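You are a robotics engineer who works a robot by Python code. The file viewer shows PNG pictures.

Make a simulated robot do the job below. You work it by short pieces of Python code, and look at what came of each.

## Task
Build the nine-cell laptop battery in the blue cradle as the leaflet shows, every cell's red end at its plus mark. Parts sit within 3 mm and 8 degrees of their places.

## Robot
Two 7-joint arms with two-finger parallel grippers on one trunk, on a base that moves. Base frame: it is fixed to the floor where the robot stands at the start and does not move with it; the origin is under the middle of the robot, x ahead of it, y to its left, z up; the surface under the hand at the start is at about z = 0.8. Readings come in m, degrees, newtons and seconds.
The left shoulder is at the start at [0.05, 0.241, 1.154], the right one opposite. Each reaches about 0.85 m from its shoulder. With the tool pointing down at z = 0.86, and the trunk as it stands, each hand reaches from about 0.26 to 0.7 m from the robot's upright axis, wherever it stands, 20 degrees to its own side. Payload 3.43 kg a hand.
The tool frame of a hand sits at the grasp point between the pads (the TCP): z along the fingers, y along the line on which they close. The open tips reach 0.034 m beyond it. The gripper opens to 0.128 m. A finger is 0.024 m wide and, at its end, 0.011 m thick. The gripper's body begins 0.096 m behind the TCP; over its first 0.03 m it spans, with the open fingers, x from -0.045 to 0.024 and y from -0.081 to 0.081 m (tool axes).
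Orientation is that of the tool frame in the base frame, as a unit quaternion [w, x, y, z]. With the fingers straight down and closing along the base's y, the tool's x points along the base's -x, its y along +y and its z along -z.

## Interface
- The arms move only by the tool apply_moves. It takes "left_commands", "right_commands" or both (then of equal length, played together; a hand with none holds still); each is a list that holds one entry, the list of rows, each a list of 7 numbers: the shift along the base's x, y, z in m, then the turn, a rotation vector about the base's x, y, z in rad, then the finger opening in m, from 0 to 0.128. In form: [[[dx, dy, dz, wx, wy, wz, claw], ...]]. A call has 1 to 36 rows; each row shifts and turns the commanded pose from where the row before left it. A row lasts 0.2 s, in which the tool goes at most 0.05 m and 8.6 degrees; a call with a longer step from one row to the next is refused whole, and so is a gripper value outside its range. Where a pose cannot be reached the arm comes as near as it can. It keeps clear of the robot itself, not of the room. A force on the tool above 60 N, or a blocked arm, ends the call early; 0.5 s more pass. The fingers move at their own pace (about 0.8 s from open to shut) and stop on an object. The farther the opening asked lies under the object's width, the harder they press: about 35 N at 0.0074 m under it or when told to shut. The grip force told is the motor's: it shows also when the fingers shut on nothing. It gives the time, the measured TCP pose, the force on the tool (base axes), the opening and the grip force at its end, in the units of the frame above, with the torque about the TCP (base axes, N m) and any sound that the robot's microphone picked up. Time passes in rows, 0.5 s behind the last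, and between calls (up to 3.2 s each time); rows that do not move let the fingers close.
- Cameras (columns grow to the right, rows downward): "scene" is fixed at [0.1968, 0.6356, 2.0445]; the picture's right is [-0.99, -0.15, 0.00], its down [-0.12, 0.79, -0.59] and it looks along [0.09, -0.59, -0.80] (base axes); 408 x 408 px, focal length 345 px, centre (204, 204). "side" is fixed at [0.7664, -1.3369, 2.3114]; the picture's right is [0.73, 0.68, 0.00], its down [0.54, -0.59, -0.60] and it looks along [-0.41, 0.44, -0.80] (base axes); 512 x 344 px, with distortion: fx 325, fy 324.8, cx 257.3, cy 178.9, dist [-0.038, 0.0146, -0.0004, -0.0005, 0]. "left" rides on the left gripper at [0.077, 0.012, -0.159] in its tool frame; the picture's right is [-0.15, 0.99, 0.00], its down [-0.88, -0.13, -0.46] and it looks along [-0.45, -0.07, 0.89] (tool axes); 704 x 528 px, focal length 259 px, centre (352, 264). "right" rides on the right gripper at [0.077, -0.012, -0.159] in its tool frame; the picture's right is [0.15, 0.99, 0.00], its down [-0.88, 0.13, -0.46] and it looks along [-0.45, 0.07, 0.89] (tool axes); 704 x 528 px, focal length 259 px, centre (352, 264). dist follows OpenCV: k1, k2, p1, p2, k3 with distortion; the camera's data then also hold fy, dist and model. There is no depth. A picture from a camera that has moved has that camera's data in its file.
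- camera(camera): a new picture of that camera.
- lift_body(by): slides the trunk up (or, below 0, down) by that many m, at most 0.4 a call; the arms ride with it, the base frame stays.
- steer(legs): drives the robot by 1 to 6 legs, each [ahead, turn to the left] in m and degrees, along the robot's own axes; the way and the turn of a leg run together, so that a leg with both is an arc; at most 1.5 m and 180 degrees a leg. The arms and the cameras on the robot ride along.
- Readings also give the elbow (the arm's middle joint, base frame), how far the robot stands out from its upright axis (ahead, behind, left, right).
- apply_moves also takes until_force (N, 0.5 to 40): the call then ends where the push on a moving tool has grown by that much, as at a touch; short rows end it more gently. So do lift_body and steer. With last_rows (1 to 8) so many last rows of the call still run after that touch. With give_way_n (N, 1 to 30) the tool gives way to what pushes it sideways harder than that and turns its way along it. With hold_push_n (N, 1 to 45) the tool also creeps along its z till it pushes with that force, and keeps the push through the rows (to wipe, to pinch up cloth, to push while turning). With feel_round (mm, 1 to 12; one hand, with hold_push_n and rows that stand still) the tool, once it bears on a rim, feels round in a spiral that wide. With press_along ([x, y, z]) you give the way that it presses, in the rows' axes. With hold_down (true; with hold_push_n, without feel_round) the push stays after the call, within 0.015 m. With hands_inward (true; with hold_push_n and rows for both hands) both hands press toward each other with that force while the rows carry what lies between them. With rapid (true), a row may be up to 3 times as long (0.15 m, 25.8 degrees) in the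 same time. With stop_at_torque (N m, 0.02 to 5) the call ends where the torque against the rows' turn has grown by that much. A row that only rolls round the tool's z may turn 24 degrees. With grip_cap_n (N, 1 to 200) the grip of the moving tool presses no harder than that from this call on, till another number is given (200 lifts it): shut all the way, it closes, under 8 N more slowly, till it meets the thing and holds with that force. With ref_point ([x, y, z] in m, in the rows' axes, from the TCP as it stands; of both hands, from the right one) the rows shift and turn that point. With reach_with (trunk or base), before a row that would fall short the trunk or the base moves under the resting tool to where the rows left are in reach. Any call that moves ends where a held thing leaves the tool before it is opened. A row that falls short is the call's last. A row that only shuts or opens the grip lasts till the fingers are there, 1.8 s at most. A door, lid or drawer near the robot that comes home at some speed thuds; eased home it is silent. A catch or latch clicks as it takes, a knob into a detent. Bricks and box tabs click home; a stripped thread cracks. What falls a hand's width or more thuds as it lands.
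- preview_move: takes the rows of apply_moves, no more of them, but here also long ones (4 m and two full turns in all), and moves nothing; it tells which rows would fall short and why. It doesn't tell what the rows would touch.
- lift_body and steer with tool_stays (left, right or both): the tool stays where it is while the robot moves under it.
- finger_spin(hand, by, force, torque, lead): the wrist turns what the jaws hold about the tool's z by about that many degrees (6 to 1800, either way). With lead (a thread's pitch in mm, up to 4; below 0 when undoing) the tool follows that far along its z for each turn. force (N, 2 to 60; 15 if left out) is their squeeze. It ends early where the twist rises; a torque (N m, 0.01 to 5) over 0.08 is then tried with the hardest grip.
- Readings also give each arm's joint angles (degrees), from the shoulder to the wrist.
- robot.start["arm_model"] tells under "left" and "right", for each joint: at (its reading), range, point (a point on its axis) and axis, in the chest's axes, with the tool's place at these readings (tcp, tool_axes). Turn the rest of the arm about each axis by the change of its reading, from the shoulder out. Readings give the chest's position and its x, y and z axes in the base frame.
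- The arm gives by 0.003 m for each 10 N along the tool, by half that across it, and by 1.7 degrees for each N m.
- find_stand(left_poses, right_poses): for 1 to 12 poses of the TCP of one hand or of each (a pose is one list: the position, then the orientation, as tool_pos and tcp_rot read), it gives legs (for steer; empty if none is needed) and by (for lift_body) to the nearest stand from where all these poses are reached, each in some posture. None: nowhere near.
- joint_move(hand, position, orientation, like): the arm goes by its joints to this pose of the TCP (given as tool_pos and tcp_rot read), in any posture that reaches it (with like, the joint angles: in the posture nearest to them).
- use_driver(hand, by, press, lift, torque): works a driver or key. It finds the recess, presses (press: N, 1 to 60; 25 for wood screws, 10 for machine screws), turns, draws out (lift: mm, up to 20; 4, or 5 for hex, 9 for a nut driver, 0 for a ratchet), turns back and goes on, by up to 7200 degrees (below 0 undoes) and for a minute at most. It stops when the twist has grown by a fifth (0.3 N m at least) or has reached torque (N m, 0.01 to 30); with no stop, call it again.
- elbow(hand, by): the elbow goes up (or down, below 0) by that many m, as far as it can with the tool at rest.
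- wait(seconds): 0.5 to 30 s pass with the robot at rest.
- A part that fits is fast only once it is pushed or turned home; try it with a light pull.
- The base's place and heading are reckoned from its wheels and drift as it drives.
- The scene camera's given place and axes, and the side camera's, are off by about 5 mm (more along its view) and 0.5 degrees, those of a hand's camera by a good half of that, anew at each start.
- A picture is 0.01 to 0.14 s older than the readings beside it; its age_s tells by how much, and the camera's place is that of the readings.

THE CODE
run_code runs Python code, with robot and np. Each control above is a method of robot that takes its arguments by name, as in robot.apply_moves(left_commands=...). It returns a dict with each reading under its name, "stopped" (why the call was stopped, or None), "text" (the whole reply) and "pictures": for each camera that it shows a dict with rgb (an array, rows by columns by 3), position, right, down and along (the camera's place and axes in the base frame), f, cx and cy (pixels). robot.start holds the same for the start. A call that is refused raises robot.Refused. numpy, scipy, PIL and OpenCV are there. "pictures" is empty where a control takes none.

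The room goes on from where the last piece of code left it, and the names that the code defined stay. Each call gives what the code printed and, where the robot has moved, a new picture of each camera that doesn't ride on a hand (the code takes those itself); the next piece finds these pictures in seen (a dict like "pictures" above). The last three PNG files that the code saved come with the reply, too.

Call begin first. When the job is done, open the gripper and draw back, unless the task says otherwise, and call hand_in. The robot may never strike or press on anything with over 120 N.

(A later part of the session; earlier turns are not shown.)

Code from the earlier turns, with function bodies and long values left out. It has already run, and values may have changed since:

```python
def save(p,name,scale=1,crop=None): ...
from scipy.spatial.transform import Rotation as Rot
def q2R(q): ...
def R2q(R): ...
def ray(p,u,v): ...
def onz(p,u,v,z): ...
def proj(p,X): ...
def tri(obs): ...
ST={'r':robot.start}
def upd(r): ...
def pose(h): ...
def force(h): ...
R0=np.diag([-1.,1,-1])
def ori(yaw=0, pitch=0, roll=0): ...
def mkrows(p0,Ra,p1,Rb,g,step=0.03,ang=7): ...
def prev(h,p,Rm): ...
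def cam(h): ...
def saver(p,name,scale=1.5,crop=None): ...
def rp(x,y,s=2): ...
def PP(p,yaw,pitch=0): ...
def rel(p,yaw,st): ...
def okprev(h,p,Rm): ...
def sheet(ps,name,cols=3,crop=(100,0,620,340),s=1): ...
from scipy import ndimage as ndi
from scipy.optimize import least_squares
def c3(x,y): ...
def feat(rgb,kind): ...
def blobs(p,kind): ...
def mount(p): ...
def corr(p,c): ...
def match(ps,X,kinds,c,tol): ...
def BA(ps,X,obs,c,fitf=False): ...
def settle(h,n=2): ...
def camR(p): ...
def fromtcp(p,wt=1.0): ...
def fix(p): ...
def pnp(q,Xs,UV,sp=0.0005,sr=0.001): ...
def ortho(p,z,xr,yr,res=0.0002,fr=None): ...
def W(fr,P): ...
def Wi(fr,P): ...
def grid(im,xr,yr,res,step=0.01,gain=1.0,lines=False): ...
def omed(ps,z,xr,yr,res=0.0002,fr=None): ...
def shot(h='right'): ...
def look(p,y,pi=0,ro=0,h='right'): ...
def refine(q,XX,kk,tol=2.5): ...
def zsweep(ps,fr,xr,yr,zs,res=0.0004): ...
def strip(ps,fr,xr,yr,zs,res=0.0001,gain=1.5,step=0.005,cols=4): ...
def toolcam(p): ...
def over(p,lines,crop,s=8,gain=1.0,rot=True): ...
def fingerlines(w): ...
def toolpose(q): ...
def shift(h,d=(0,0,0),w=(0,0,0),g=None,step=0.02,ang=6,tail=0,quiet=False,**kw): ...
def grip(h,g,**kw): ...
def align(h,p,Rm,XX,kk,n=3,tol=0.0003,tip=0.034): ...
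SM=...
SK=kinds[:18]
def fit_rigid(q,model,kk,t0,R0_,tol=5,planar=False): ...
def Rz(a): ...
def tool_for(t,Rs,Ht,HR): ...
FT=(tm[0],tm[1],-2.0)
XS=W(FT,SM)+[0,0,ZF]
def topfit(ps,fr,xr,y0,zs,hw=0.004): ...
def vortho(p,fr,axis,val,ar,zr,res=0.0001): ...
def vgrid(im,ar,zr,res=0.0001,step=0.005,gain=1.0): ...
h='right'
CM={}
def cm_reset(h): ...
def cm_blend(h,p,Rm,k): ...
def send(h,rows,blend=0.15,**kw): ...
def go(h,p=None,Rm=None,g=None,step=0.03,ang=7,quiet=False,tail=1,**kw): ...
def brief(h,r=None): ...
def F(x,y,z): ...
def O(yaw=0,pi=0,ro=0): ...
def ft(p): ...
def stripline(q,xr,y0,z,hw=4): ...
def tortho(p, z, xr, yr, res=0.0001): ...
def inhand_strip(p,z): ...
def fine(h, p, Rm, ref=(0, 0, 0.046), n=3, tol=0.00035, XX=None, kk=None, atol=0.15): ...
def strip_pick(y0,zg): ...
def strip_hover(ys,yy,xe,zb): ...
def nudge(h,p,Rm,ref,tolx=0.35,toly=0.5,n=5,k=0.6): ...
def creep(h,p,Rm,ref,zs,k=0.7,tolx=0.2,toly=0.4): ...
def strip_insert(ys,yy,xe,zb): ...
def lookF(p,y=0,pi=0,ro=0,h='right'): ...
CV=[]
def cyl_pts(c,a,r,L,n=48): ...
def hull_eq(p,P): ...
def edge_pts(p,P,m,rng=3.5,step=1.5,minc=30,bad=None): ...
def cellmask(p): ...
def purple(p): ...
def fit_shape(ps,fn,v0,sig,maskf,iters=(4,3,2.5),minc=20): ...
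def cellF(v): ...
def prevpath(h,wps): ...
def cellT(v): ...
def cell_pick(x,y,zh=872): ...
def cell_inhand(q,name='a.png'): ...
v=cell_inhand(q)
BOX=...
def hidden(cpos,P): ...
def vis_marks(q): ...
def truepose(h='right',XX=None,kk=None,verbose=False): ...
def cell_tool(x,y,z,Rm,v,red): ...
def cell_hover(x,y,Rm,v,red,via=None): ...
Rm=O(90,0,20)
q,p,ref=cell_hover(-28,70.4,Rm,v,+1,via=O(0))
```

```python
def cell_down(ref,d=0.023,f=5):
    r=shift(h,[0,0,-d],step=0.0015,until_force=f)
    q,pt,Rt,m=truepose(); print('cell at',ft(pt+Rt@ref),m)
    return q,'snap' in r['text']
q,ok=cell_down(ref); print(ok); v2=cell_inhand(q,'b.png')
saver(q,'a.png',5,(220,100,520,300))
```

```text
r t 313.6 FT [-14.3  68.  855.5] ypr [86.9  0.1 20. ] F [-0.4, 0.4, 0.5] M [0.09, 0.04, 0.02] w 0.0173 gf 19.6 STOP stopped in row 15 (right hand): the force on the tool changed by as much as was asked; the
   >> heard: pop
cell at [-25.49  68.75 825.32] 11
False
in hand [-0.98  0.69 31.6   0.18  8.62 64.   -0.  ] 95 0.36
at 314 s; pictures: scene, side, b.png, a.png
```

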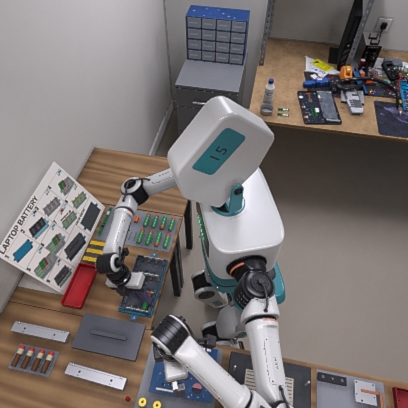

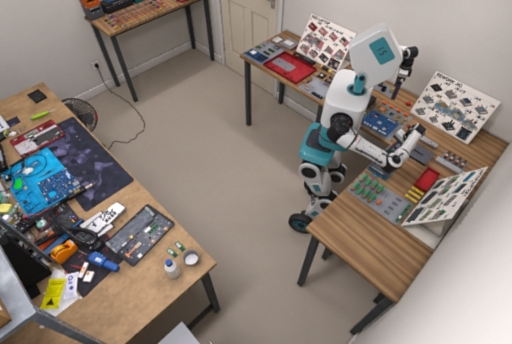

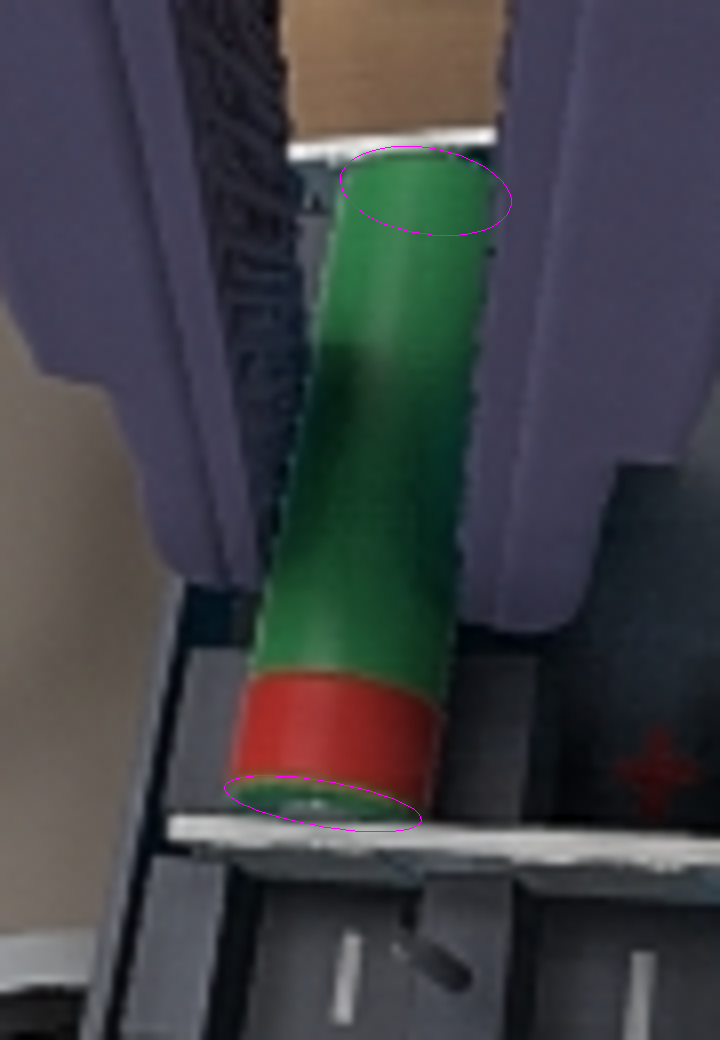

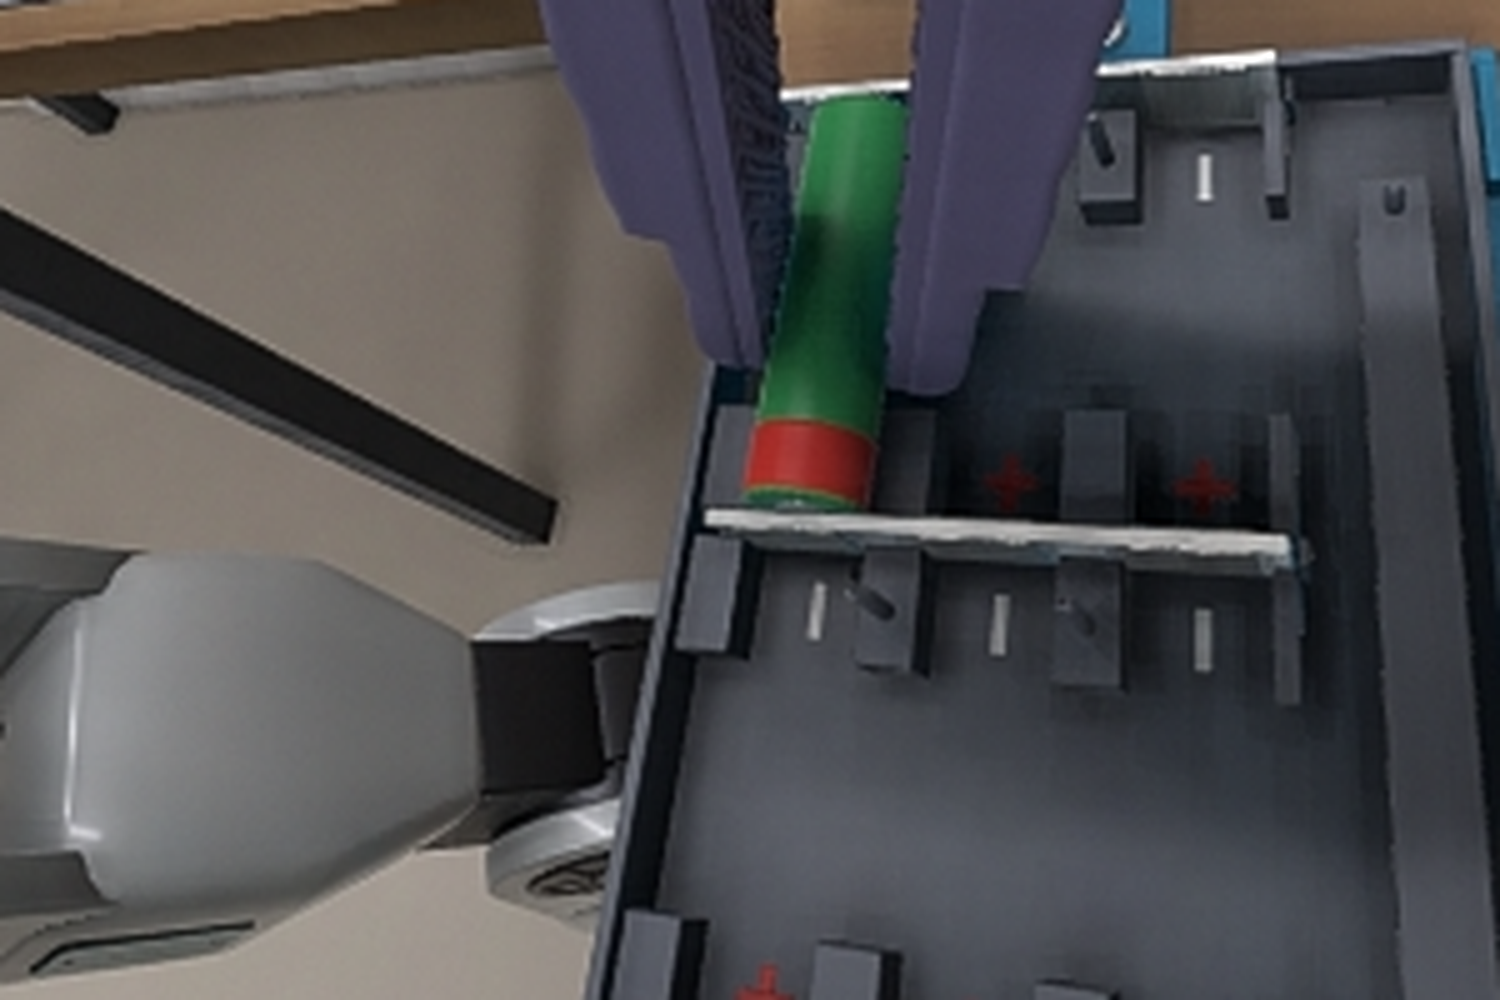

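```python
print(ST['r']['text'])
print('CM',ft(CM[h][0]),Rot.from_matrix(CM[h][1]@R0.T).as_euler('ZYX',degrees=True))
q,pt,Rt,m=truepose(verbose=True)
xr=(-0.05,0.05);yr=(-0.05,0.12)
save(grid(ortho(q,0.8292,xr,yr,0.00012,FT),xr,yr,0.00012,0.005,1.2),'a.png')
```

```text
time: 313.6
left_tool_pos: [0.2983, 0.433, 1.0786]
left_tcp_rot: [0.001, -0.176, 0.984, 0.001]
left_wrist_force: [-0.5, -0.5, -0.3]
left_moment: [0.0, -0.01, 0.01]
left_gripper_width: 0.1278
left_finger_force: 0.2
left_joint angles: [102.7, 85.6, -69.2, 129.1, -66.6, 114.7, -131.1]
left_elbow: [0.0533, 0.5455, 1.1834]
right_tool_pos: [0.4868, 0.1919, 0.8555]
right_tcp_rot: [-0.12, -0.677, 0.715, 0.125]
right_wrist_force: [-0.4, 0.4, 0.5]
right_moment: [0.09, 0.04, 0.02]
right_gripper_width: 0.0173
right_finger_force: 19.6
right_joint angles: [71.0, 4.8, -81.7, 80.3, -90.0, 90.7, -172.3]
right_elbow: [0.5673, -0.1143, 1.0688]
right joints allow a turn about the tool's z of: [340.0, 0.0]
trunk travel left (down, up): [-0.338, 0.063]
robot x, y, heading: [0.1593, -0.0021, 20.1]
stands out: [0.498, 0.28, 0.612, 0.307]
chest position: [0.1596, -0.0007, 1.1657]
chest axes: [[0.9378, 0.3472, 0.0002], [-0.3472, 0.9378, 0.0], [-0.0002, 0.0, 1.0]]
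heard: pop
stopped in row 15 (right hand): the force on the tool changed by as much as was asked; the commanded pose now lies on the row's line, as far along as the tool got
CM [-16.69  70.   855.5 ] [87.9881 -0.0194 19.9809]
pnp 11 [-0.48 -0.09  0.34 -0.39 -0.42  0.18] 0.26
at 314 s; pictures: a.png
```

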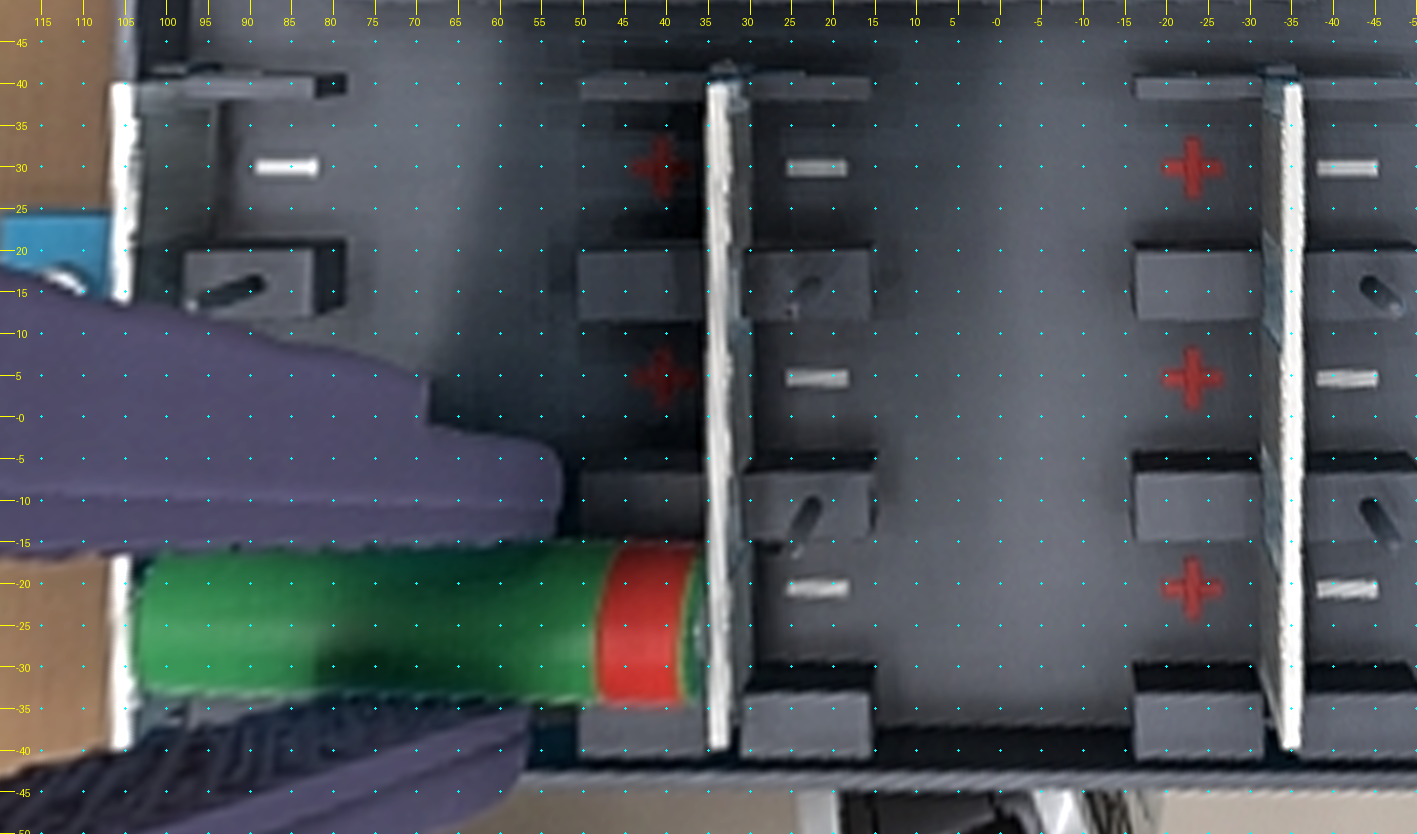

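```python
cm_reset(h)
shift(h,[0,0.0005,0.008],step=0.002,tail=1,until_force=6)
shift(h,[0,0,0.035],step=0.008)
go(h,F(50,0,910),O(0),quiet=True); print(ST['r']['right_joint angles'],ST['r']['right_elbow'])
go(h,F(50,20,900),O(0),quiet=True,tail=2)
q,pt,Rt,m=truepose(verbose=True)
for y0 in (105.6,35.2,-35.2,-105.6): print(y0,[round(stripline(q,xr_,y0,829.2),2) for xr_ in ((-36,-24),(-6,6))])
saver(q,'a.png',4,(200,60,520,300))
```

```text
r t 315.1 FT [-14.2  69.3 864. ] ypr [86.9  0.3 20.1] F [-1.3, -1.0, -1.5] M [0.0, 0.08, 0.02] w 0.0173 gf 19.6 
r t 316.4 FT [-12.3  68.7 897.7] ypr [86.8  0.3 19.9] F [0.8, 0.4, 0.2] M [-0.01, 0.0, -0.01] w 0.0173 gf 19.4 
[79.5, 17.5, -82.0, 101.2, -99.1, 96.6, -75.0] [0.5935, -0.1746, 1.1151]
pnp 17 [-0.28  0.54  0.01 -0.52 -0.37  0.74] 0.15
105.6 [np.float64(105.4), np.float64(105.46)]
35.2 [np.float64(33.06), np.float64(33.14)]
-35.2 [np.float64(-35.04), np.float64(-35.06)]
-105.6 [np.float64(-105.43), np.float64(-105.39)]
at 320 s; pictures: scene, side, a.png
```

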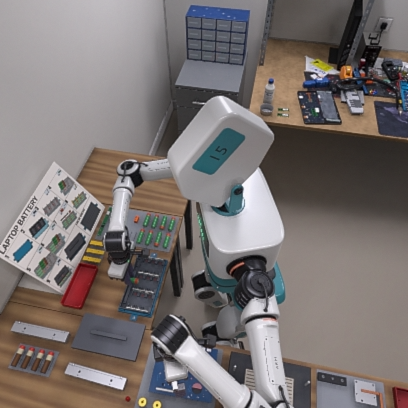

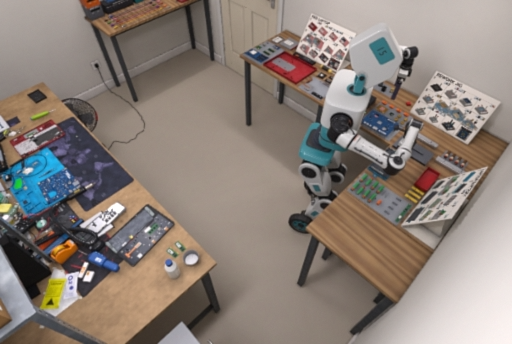

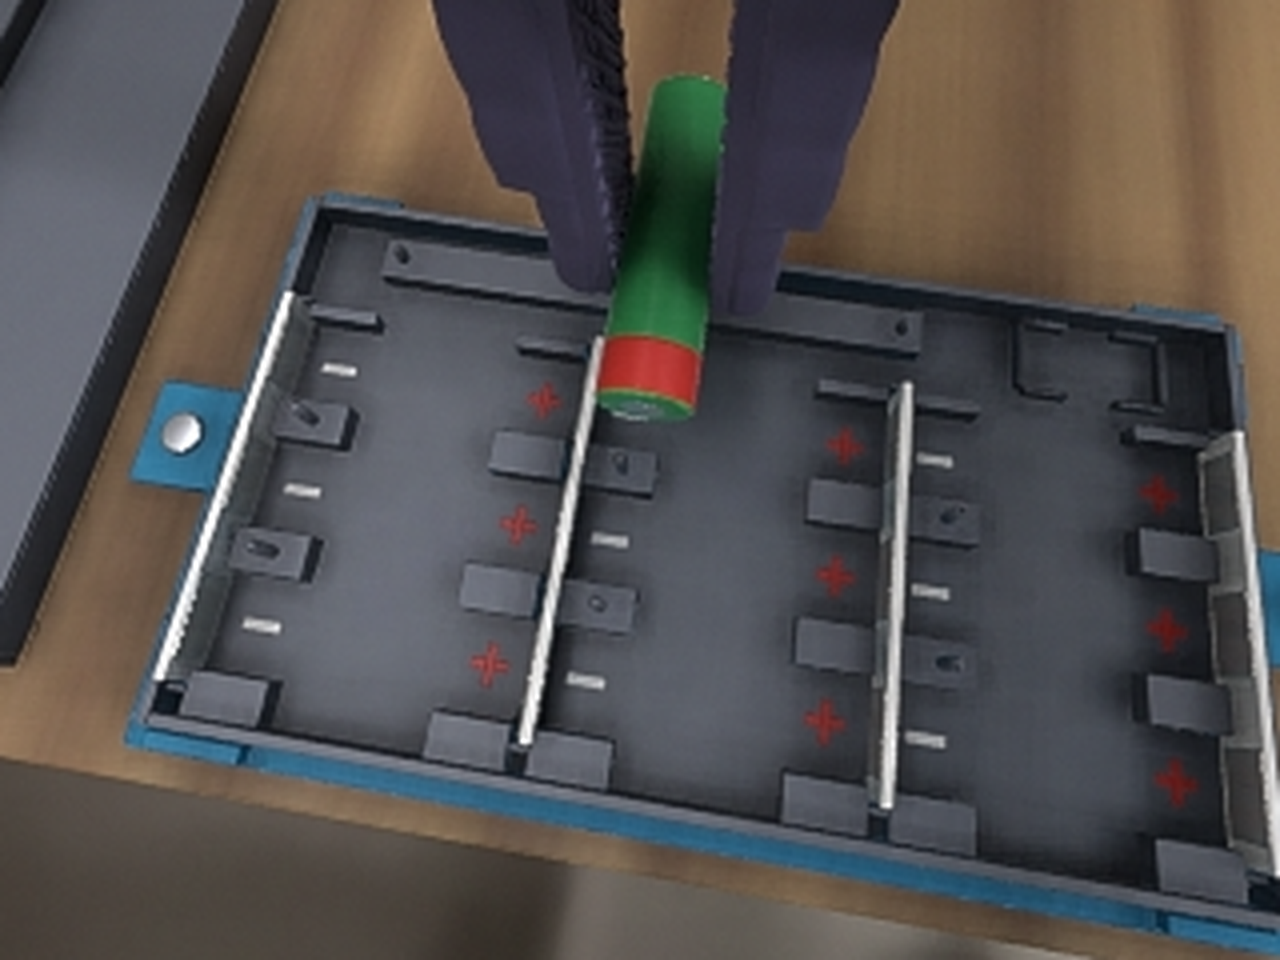

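```python
AM=robot.start['arm_model']
def fk(h,j,r=None):
    r=r or ST['r']; m=AM[h]; Rm=np.eye(3); t=np.zeros(3); el=None
    for i in range(7):
        pt=np.array(m['point'][i]); Ri=Rot.from_rotvec(np.array(m['axis'][i])*np.radians(j[i]-m['at'][i])).as_matrix()
        if i==3: el=Rm@pt+t
        t=t+Rm@(pt-Ri@pt); Rm=Rm@Ri
    C=np.array(r['chest axes']).T; c0=np.array(r['chest position'])
    return C@(Rm@np.array(m['tcp'])+t)+c0, C@Rm@np.array(m['tool_axes']).T, C@el+c0
j=ST['r']['right_joint angles']; print(fk('right',j)[0],pose('right')[0],fk('right',j)[2],ST['r']['right_elbow'])
def ik(h,p,Rm,ez,j0):
    def res(j):
        a,b,e=fk(h,j); return np.r_[(a-p)*1000,Rot.from_matrix(b@Rm.T).as_rotvec(degrees=True)*3,(e[2]-ez)*100]
    s=least_squares(res,j0); return s.x,np.abs(s.fun).max()
def scan(p,Rm,j0,h='right'):
    for ez in (1.0,1.05,1.10,1.15,1.20,1.25,1.30):
        jj,e=ik(h,p,Rm,ez,j0)
        if e<0.5: print('  ez',ez,np.round(jj),np.round(fk(h,jj)[2],2))
print('place near-left +90');scan(F(-17,70,850),O(90,0,20),[71,5,-82,80,-90,90,-172])
print('place near-right +90');scan(F(-17,-70,850),O(90,0,20),[71,5,-82,80,-90,90,-172])
print('place near-left -90');scan(F(-17,70,850),O(-90,0,-20),[71,5,-82,80,-90,90,8])
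print('tray -270');scan(F(124,-200,843),O(90),[80,30,-82,100,-90,90,170])
print('tray2 -270');scan(F(10,-200,843),O(90),[80,30,-82,100,-90,90,170])
```

```text
[0.5482 0.1392 0.8985] [0.5482 0.1406 0.898 ] [ 0.5913 -0.1576  1.1093] [0.5908, -0.1571, 1.1107]
place near-left +90
  ez 1.0 [  56.   -1.  -62.   79. -110.  106. -176.] [ 0.53 -0.1   1.  ]
  ez 1.05 [  67.    3.  -78.   79.  -94.   94. -174.] [ 0.56 -0.11  1.05]
  ez 1.1 [  78.    4.  -92.   79.  -81.   83. -174.] [ 0.58 -0.11  1.1 ]
  ez 1.15 [  88.    3. -105.   79.  -68.   73. -177.] [ 0.58 -0.1   1.15]
  ez 1.2 [  98.   -1. -119.   79.  -53.   63. -183.] [ 0.57 -0.08  1.2 ]
  ez 1.25 [ 109.   -9. -134.   79.  -31.   54. -195.] [ 0.54 -0.05  1.25]
place near-right +90
  ez 1.0 [  53.   26.  -65.  109.  -99.  104. -171.] [ 0.55 -0.24  1.  ]
  ez 1.05 [  65.   29.  -79.  109.  -91.   92. -170.] [ 0.58 -0.25  1.05]
  ez 1.1 [  76.   30.  -92.  109.  -84.   82. -170.] [ 0.59 -0.25  1.1 ]
  ez 1.15 [  88.   29. -105.  109.  -77.   72. -172.] [ 0.6  -0.24  1.15]
  ez 1.2 [  99.   25. -118.  109.  -68.   61. -176.] [ 0.6  -0.22  1.2 ]
  ez 1.25 [ 109.   19. -130.  109.  -56.   51. -182.] [ 0.59 -0.19  1.25]
  ez 1.3 [ 119.    8. -143.  109.  -37.   40. -196.] [ 0.56 -0.14  1.3 ]
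place near-left -90
  ez 1.0 [  56.   -1.  -62.   79. -110.  106.    4.] [ 0.53 -0.1   1.  ]
  ez 1.05 [ 67.   3. -78.  79. -94.  94.   6.] [ 0.56 -0.11  1.05]
  ez 1.1 [ 78.   4. -92.  79. -81.  83.   6.] [ 0.58 -0.11  1.1 ]
  ez 1.15 [  88.    3. -105.   79.  -68.   73.    3.] [ 0.58 -0.1   1.15]
  ez 1.2 [  98.   -1. -119.   79.  -53.   63.   -3.] [ 0.57 -0.08  1.2 ]
  ez 1.25 [ 109.   -9. -134.   79.  -31.   54.  -15.] [ 0.54 -0.05  1.25]
tray -270
  ez 1.0 [  40.   45.  -45.  115. -119.  107.  164.] [ 0.51 -0.35  1.  ]
  ez 1.05 [  53.   52.  -62.  115. -111.   97.  169.] [ 0.53 -0.37  1.05]
  ez 1.1 [  70.   55.  -82.  115. -104.   87.  172.] [ 0.55 -0.37  1.1 ]
  ez 1.15 [  87.   54. -103.  115.  -99.   77.  174.] [ 0.56 -0.37  1.15]
  ez 1.2 [ 102.   50. -122.  115.  -92.   66.  175.] [ 0.56 -0.35  1.2 ]
  ez 1.25 [ 115.   43. -139.  115.  -85.   55.  175.] [ 0.57 -0.32  1.25]
  ez 1.3 [ 124.   32. -153.  115.  -75.   42.  172.] [ 0.56 -0.28  1.3 ]
tray2 -270
  ez 1.0 [  38.   48.  -55.  136. -118.  107.  185.] [ 0.5  -0.37  1.  ]
  ez 1.05 [  53.   53.  -71.  136. -113.   97.  190.] [ 0.53 -0.38  1.05]
  ez 1.1 [  70.   55.  -90.  136. -109.   87.  194.] [ 0.55 -0.37  1.1 ]
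  ez 1.15 [  87.   53. -108.  136. -106.   77.  197.] [ 0.56 -0.36  1.15]
  ez 1.2 [ 102.   49. -124.  136. -103.   67.  200.] [ 0.57 -0.34  1.2 ]
  ez 1.25 [ 114.   42. -138.  136. -100.   56.  203.] [ 0.57 -0.31  1.25]
  ez 1.3 [ 123.   31. -149.  136.  -97.   43.  205.] [ 0.56 -0.27  1.3 ]
at 320 s; pictures: none, as the robot has not moved
```

```python
go(h,F(123.5,-199.7,885),O(-90),quiet=True)
go(h,F(123.5,-199.7,852),O(-90),step=0.008,quiet=True,tail=2)
print(ft(toolpose(shot(h))[0]))
r=shift(h,[0,0,-0.012],step=0.001,until_force=3)
grip(h,0.025,grip_cap_n=200); shift(h,[0,0,0.04],step=0.01)
q=shot(h); print(fit_shape([q],cellF,[124,-200,811,0,8.8,64],np.array([3,2,0.01,1,0.5,0.3]),cellmask))
go(h,F(31,34.3,895),O(0),quiet=True,g=0.014)
go(h,F(31,34.3,872),O(0),step=0.006,quiet=True,tail=2)
q,e=creep(h,F(31,34.2,0),O(),(0,0,0.034),[868,865])
print([round(stripline(q,xr_,34,829.2),2) for xr_ in ((-36,-24),(-6,6))])
saver(q,'a.png',5,(220,100,520,300))
```

```text
[ 123.68 -200.39  852.89]
r t 327.6 FT [ 122.8 -199.7  842.4] ypr [-91.9   0.2   0.1] F [-0.3, 0.3, -0.1] M [-0.01, 0.02, -0.01] w 0.0173 gf 20.0 STOP stopped in row 12 (right hand): the force on the tool changed by as much as was asked; the
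r t 328.7 FT [ 122.9 -199.7  842.4] ypr [-91.9   0.2   0.1] F [0.2, -1.2, -0.2] M [0.03, -0.02, 0.0] w 0.0253 gf 0.1 
r t 330.0 FT [ 123.2 -199.9  883. ] ypr [-91.9   0.2   0.1] F [0.2, -0.6, 0.8] M [0.01, -0.02, 0.01] w 0.0253 gf 0.1 
(array([ 123.2067, -200.8637,  811.    ,    0.007 ,    8.7573,   63.9548]), 116, np.float64(0.2044854676463599))
 z 872.3 err [-0.19  1.2 ] deg [0.2  0.07 0.08] marks 14 F [-0.2  0.2 -0.2]
 z 867.8 err [0.01 0.22] deg [0.18 0.05 0.08] marks 13 F [-0.2  0.7  0.7]
 z 865.4 err [-0.07  0.27] deg [0.18 0.09 0.1 ] marks 13 F [ 0.2 -0.9 -0.9]
[np.float64(33.07), np.float64(33.07)]
at 336 s; pictures: scene, side, a.png
```

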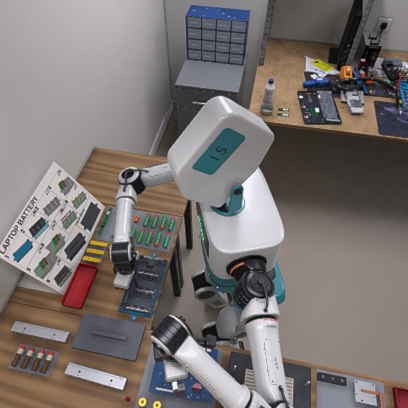

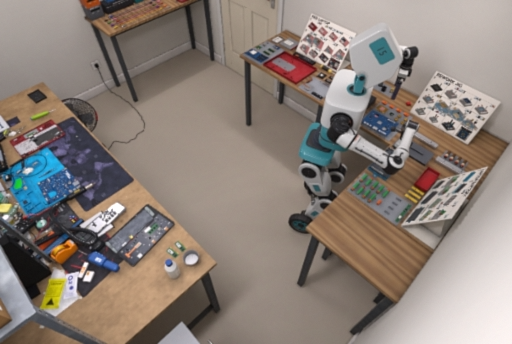

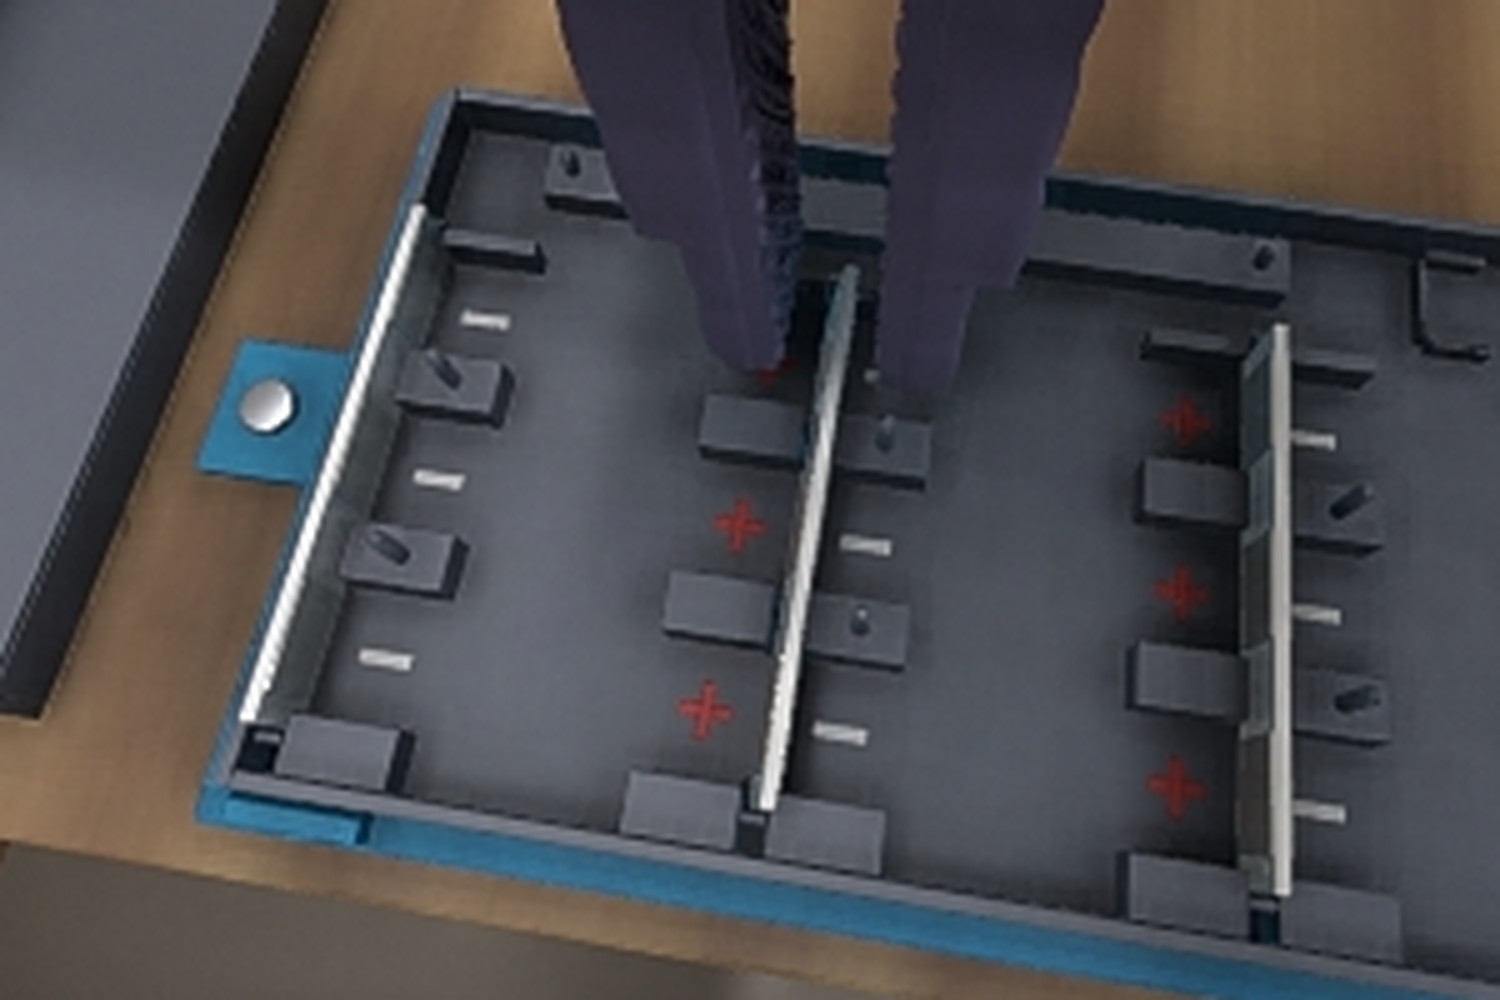

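```python
q,e=creep(h,F(31,34.9,0),O(),(0,0,0.034),[860,856.3])
grip(h,0.0)
q,pt,Rt,m=truepose(); print(ft(pt),inhand_strip(q,0.0275))
shift(h,[0,0,0.004],step=0.001,tail=2)
q,pt,Rt,m=truepose(); yy,xe=inhand_strip(q,0.0275); print(ft(pt),yy,xe)
```

```text
z 865.4 err [-0.07  0.97] deg [0.18 0.09 0.1 ] marks 13 F [ 0.2 -0.9 -0.9]
 z 859.8 err [-0.97  0.78] deg [0.24 0.07 0.08] marks 13 F [0.  0.5 0.1]
 z 856.6 err [0.27 0.  ] deg [0.19 0.09 0.1 ] marks 13 F [ 0.1 -0.1  0.2]
r t 339.0 FT [ 30.3  35.1 856.2] ypr [-2.1 -0.1 -0.2] F [-0.2, 0.9, -0.6] M [0.03, 0.02, -0.02] w 0.0018 gf 35.4 
   >> heard: snap
[ 30.67  34.99 856.65] (array([0.15, 0.19]), np.float64(-70.6))
r t 340.3 FT [ 30.5  36.1 860.7] ypr [-2.1 -0.1 -0.2] F [-0.5, 0.9, 0.4] M [0.03, -0.01, 0.01] w 0.0018 gf 34.7 
   >> heard: pop
[ 30.76  35.05 860.05] [0.18 0.22] -70.5
at 340 s; pictures: scene, side
```

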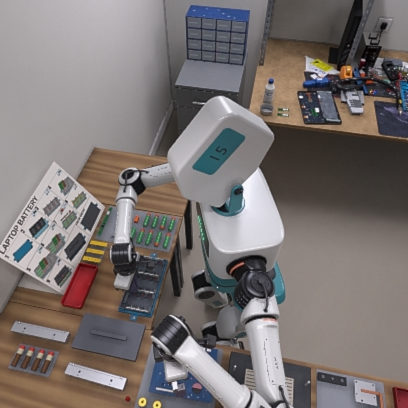

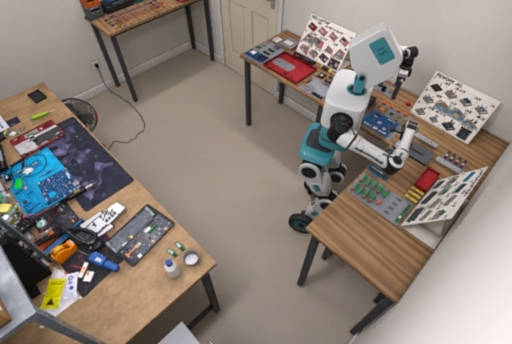

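```python
r=shift(h,[0,0,-0.0065],step=0.001,until_force=4)
q,pt,Rt,m=truepose(); print(ft(pt))
if 'snap' in r['text']:
    grip(h,0.010); shift(h,[0,0,0.04],step=0.008,tail=2)
    q,pt,Rt,m=truepose(verbose=True)
    for y0 in (105.6,35.2,-35.2,-105.6): print(y0,[round(float(stripline(q,xr_,y0,829.2)),2) for xr_ in ((-36,-24),(-6,6))])
```

```text
r t 342.3 FT [ 30.8  35.7 857.1] ypr [-2.1 -0.1 -0.2] F [1.0, 0.0, 0.7] M [0.02, -0.01, 0.0] w 0.0018 gf 35.1 STOP stopped in row 7 (right hand): the force on the tool changed by as much as was asked; the 
[ 30.81  35.22 856.65]
at 342 s; pictures: scene, side
```

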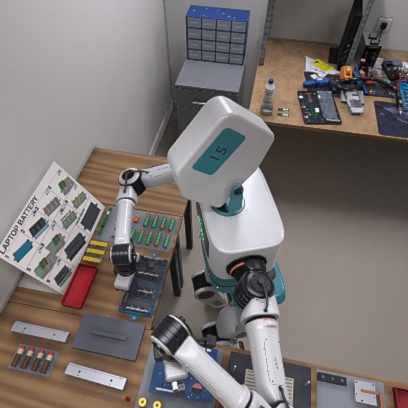

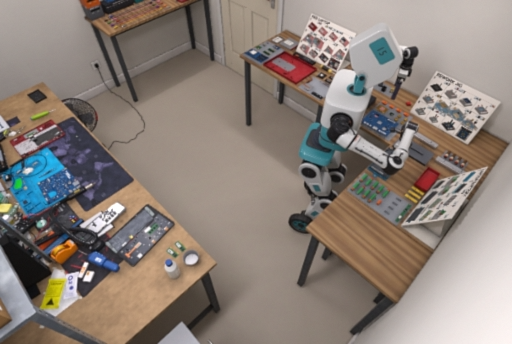

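```python
r=shift(h,[0,0,-0.0018],step=0.0006,tail=3,blend=0)
r=upd(robot.wait(seconds=2)); brief(h)
q,pt,Rt,m=truepose(); print(ft(pt),inhand_strip(q,0.0275))
```

```text
r t 343.5 FT [ 30.8  35.7 857. ] ypr [-2.1 -0.1 -0.2] F [-0.2, 0.0, 2.9] M [-0.03, 0.04, 0.02] w 0.0018 gf 35.2 
r t 345.5 FT [ 30.7  35.8 857. ] ypr [-2.1 -0.1 -0.2] F [-0.1, 0.9, 2.4] M [0.0, 0.06, 0.03] w 0.0018 gf 34.7 
[ 30.72  35.3  856.61] (array([0.2 , 0.24]), np.float64(-70.5))
at 346 s; pictures: scene, side
```

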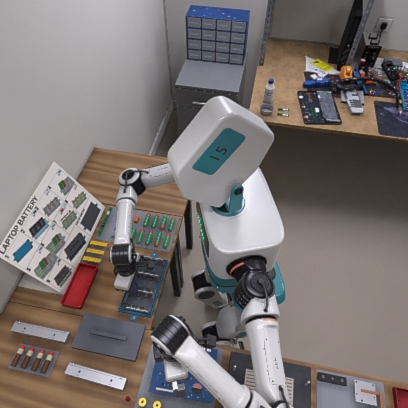

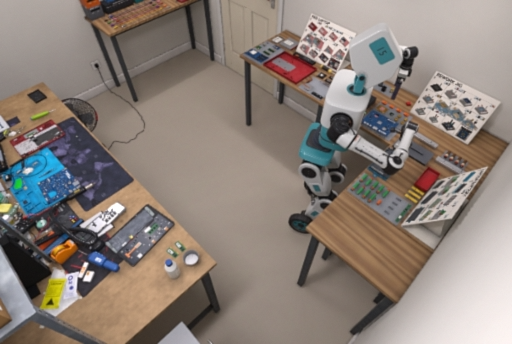

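```python
shift(h,[0,0,0.016],step=0.002,tail=2)
q=shot(h); yy,xe=inhand_strip(q,0.0275); print(yy,xe)
ok=strip_insert(35.2,yy.mean(),xe,45.6); print(ok)
```

```text
r t 347.6 FT [ 29.8  35.5 871.2] ypr [-2.1 -0.1 -0.2] F [-0.6, 0.6, -0.5] M [-0.02, 0.0, -0.02] w 0.0018 gf 34.3 
[0.18 0.22] -70.6
 z 871.1 err [ 0.27 -0.04] deg [0.2  0.11 0.09] marks 13 F [-0.6  0.6 -0.5]
r t 350.8 FT [ 30.4  35.6 857.2] ypr [-2.1 -0.1 -0.2] F [-0.2, 0.3, -0.1] M [0.04, 0.0, -0.02] w 0.0018 gf 34.9 
[ 30.61  35.12 856.81] bottom 811.2144772022381 13 (array([0.22, 0.25]), np.float64(-70.5))
False
at 351 s; pictures: scene, side
```

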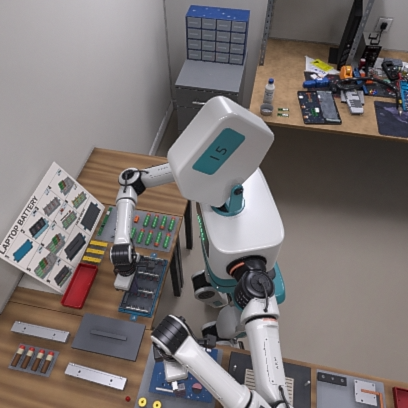

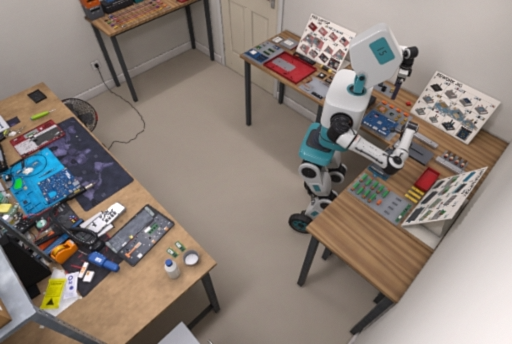

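```python
r=shift(h,[0,0,-0.004],step=0.001,until_force=5)
q,pt,Rt,m=truepose(); print(ft(pt),inhand_strip(q,0.0275))
```

```text
r t 352.0 FT [ 30.4  35.6 857.1] ypr [-2.1 -0.1 -0.2] F [-0.2, -1.3, 0.8] M [0.01, 0.02, 0.02] w 0.0018 gf 35.0 STOP stopped in row 3 (right hand): the force on the tool changed by as much as was asked; the 
   >> heard: snap
[ 30.66  35.11 856.77] (array([0.2 , 0.23]), np.float64(-70.5))
at 352 s; pictures: scene, side
```

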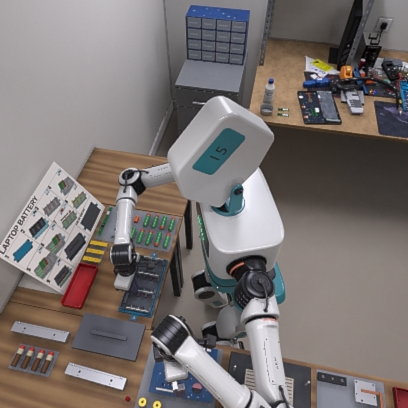

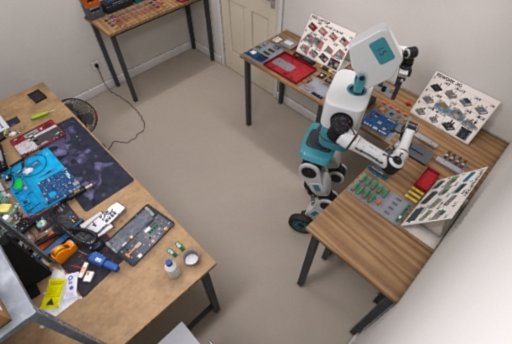

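```python
grip(h,0.010); shift(h,[0,0,0.04],step=0.008,tail=2)
q,pt,Rt,m=truepose(verbose=True)
for y0 in (105.6,35.2,-35.2,-105.6): print(y0,[round(float(stripline(q,xr_,y0,829.2)),2) for xr_ in ((-36,-24),(-6,6))])
def margin(h='right'):
    j=np.array(ST['r'][h+'_joint angles']); rg=np.array(AM[h]['range']); m=np.minimum(j-rg[:,0],rg[:,1]-j)
    print(' joints',j,'margin %.0f at j%d'%(m.min(),m.argmin()+1),'elbow',ST['r'][h+'_elbow']); return m.min()
q,pt=cell_pick(86.6,-199.95); v=cell_inhand(q,'b.png')
Rm=O(-90,0,-20)
q,p,ref=cell_hover(-28,70.4,Rm,v,-1); margin()
saver(q,'a.png',5,(220,100,520,300))
```

```text
r t 352.9 FT [ 30.4  35.5 857.1] ypr [-2.1 -0.1 -0.2] F [-0.9, -0.1, 0.3] M [0.01, -0.01, -0.01] w 0.0097 gf 0.1 
r t 354.4 FT [ 29.9  34.3 896.5] ypr [-2.1 -0.1 -0.2] F [0.5, -0.8, -0.5] M [-0.01, 0.02, -0.02] w 0.0097 gf 0.1 
pnp 15 [ 0.18  0.5   0.68 -0.74  0.67  0.34] 0.1
105.6 [105.57, 105.46]
35.2 [35.27, 35.22]
-35.2 [-35.13, -35.12]
-105.6 [-105.53, -105.62]
tool [  86.58 -201.32  858.14] cell [  86.61 -201.58  811.      0.1     8.7    62.09] 125 0.2
r t 360.9 FT [  87.1 -200.8  842.9] ypr [-91.9   0.1   0.2] F [-0.7, -0.8, 0.5] M [-0.02, 0.01, -0.01] w 0.0258 gf 0.1 
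r t 362.1 FT [  86.5 -200.2  842.8] ypr [-91.8   0.2  -0.1] F [-2.1, -0.5, -0.5] M [-0.02, 0.06, 0.0] w 0.0168 gf 19.7 
grip at [  86.91 -200.92  842.6 ]
in hand [-0.32  0.08 31.6   0.17  8.72 64.   -0.  ] 99 0.44
 z 874.8 err [0.   0.85] deg [ 0.08 -0.03  0.  ] marks 3 F [ 0.   0.9 -1. ]
 z 871.8 err [ 0.26 -0.37] deg [ 0.03 -0.03  0.01] marks 3 F [0.2 0.1 0.5]
 z 867.7 err [ 0.26 -0.08] deg [ 0.03 -0.01  0.  ] marks 3 F [-0.2  0.2 -1.3]
 joints [ 69.3   3.5 -77.3  80.4 -92.5  94.8   7.6] margin 20 at j6 elbow [0.5634, -0.1071, 1.062]
at 370 s; pictures: scene, side, b.png, a.png
```

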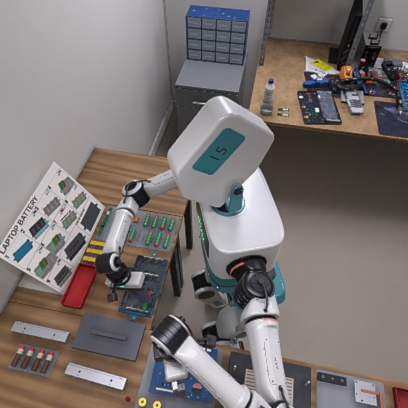

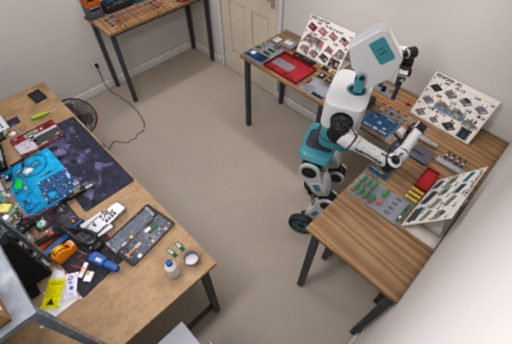

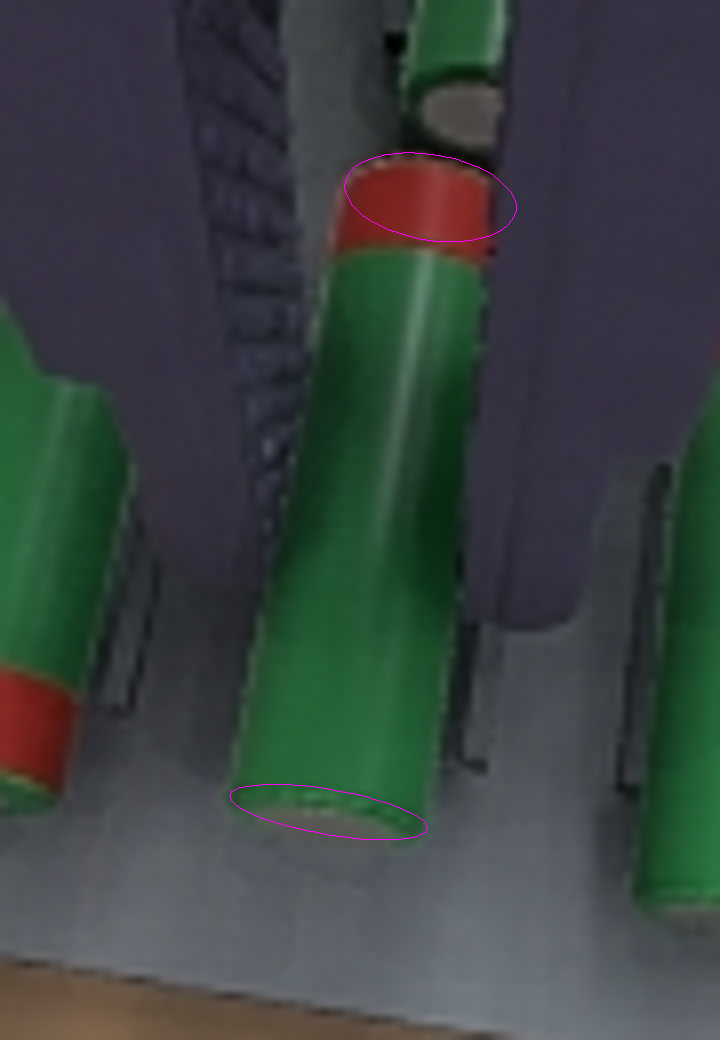

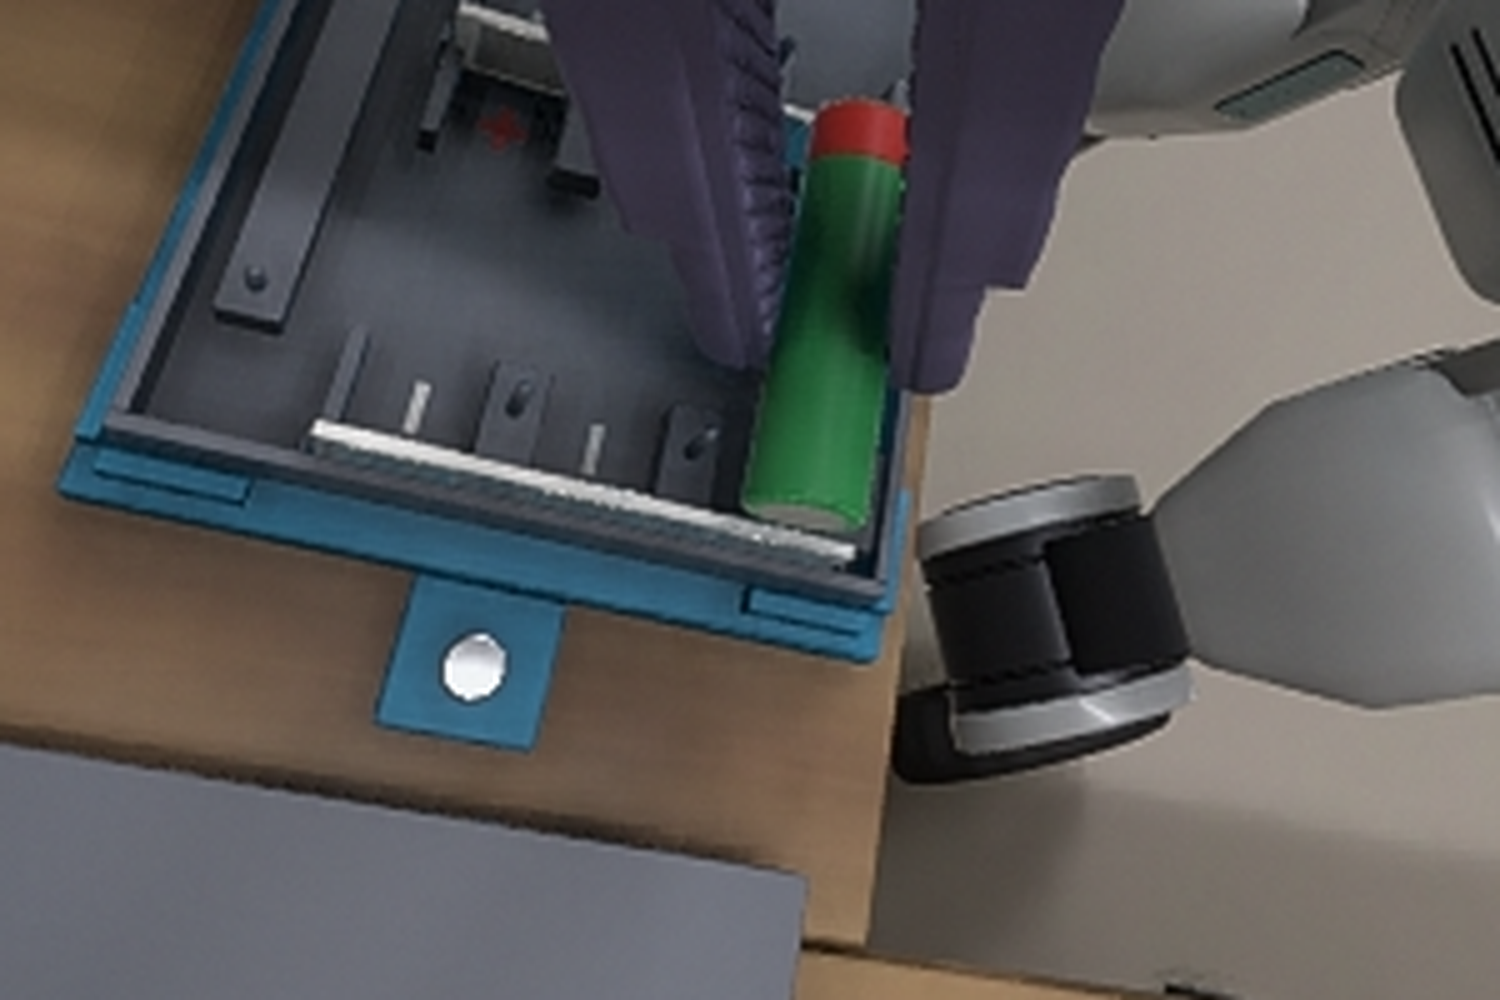

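```python
def band_edge(p,fn,s0,hw=4):
    s=np.arange(s0-hw,s0+hw,0.05); a=p['rgb'].astype(float); m=a[...,0]-a[...,1]; out=[]
    for th in (-25,-12,0,12,25):
        uv=proj(p,np.array([fn(x,np.radians(th)) for x in s]))-0.5
        pr=ndi.map_coordinates(m,[uv[:,1],uv[:,0]],order=1); lo,hi=pr[:20].mean(),pr[-20:].mean()
        if abs(hi-lo)<50: continue
        out.append(s[-1]-((pr-lo)/(hi-lo)).sum()*0.05)
    return np.median(out) if out else np.nan
for (x,y,sg) in [(10.4,-199.95,1),(49.4,-199.95,-1),(10.3,-284.5,1),(47.6,-284.5,-1)]:
    print(x,y,sg,np.round([band_edge(pp,lambda s,t:F(x+9*np.sin(t),y+s,811+9*np.cos(t)),sg*21.5) for pp in CV[1:]],2))
def band_inhand(q,red):
    return band_edge(toolcam(q),lambda s,t:np.array([s,0.2+9*np.sin(t),31.6-9*np.cos(t)])/1000,red*21.5)
print(band_inhand(q,-1))
```

```text
10.4 -199.95 1 [21.81 22.57 22.84 21.77 22.7  21.8 ]
49.4 -199.95 -1 [-22.47 -21.43 -21.25 -22.44 -21.41 -22.27]
10.3 -284.5 1 [20.65 22.01 22.1  20.88 22.   21.11]
47.6 -284.5 -1 [-23.53 -21.99 -21.96 -22.91 -21.98 -22.69]
-21.91607580328078
at 370 s; pictures: none, as the robot has not moved
```

```python
def cell_tool(x,y,z,Rm,dx):
    ref=np.array([dx,0.2,31.6])/1000
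    return F(x,y,z)-Rm@ref,ref
p,ref=cell_tool(-28,70.4,820.1,Rm,0.3)
nudge(h,p,Rm,ref,tolx=0.5,toly=0.5)
def cell_down(p,Rm,ref,f=6):
    z=CM[h][0][2]
    r=shift(h,[0,0,-0.009],step=0.0015,until_force=4,quiet=True)
    if r['stopped']: q,pt,Rt,m=truepose(); print('EARLY cell at',ft(pt+Rt@ref),m); return q,False
    if not nudge(h,p,Rm,ref,tolx=0.7,toly=0.7,n=3): return shot(h),False
    r=shift(h,[0,0,-0.015],step=0.001,until_force=f)
    q,pt,Rt,m=truepose(); print('cell at',ft(pt+Rt@ref),m)
    return q,'snap' in r['text']
q,ok=cell_down(p,Rm,ref); print(ok)
saver(q,'a.png',5,(220,100,520,300))
```

```text
z 867.7 err [ 0.26 -1.05] deg [ 0.03 -0.01  0.  ] marks 3 F [-0.2  0.2 -1.3]
 z 868.0 err [ 0.06 -0.16] deg [0.09 0.02 0.01] marks 3 F [-0.6 -0.5 -1. ]
 z 859.3 err [ 0.23 -0.75] deg [0.09 0.05 0.07] marks 3 F [-0.1  0.2 -0.9]
 z 859.5 err [ 0.26 -0.76] deg [0.08 0.05 0.08] marks 3 F [ 0.2 -0.7 -1.3]
 z 859.9 err [-0.02  0.21] deg [0.07 0.02 0.11] marks 3 F [-0.4 -0.2 -1. ]
r t 376.6 FT [-17.   69.9 849.9] ypr [-92.1  -0.1 -20. ] F [-0.4, 0.1, 1.4] M [-0.02, 0.01, -0.02] w 0.0168 gf 20.0 STOP stopped in row 15 (right hand): the force on the tool changed by as much as was asked; the
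   >> heard: snap
cell at [-28.25  70.3  820.32] 3
True
at 377 s; pictures: scene, side, a.png
```

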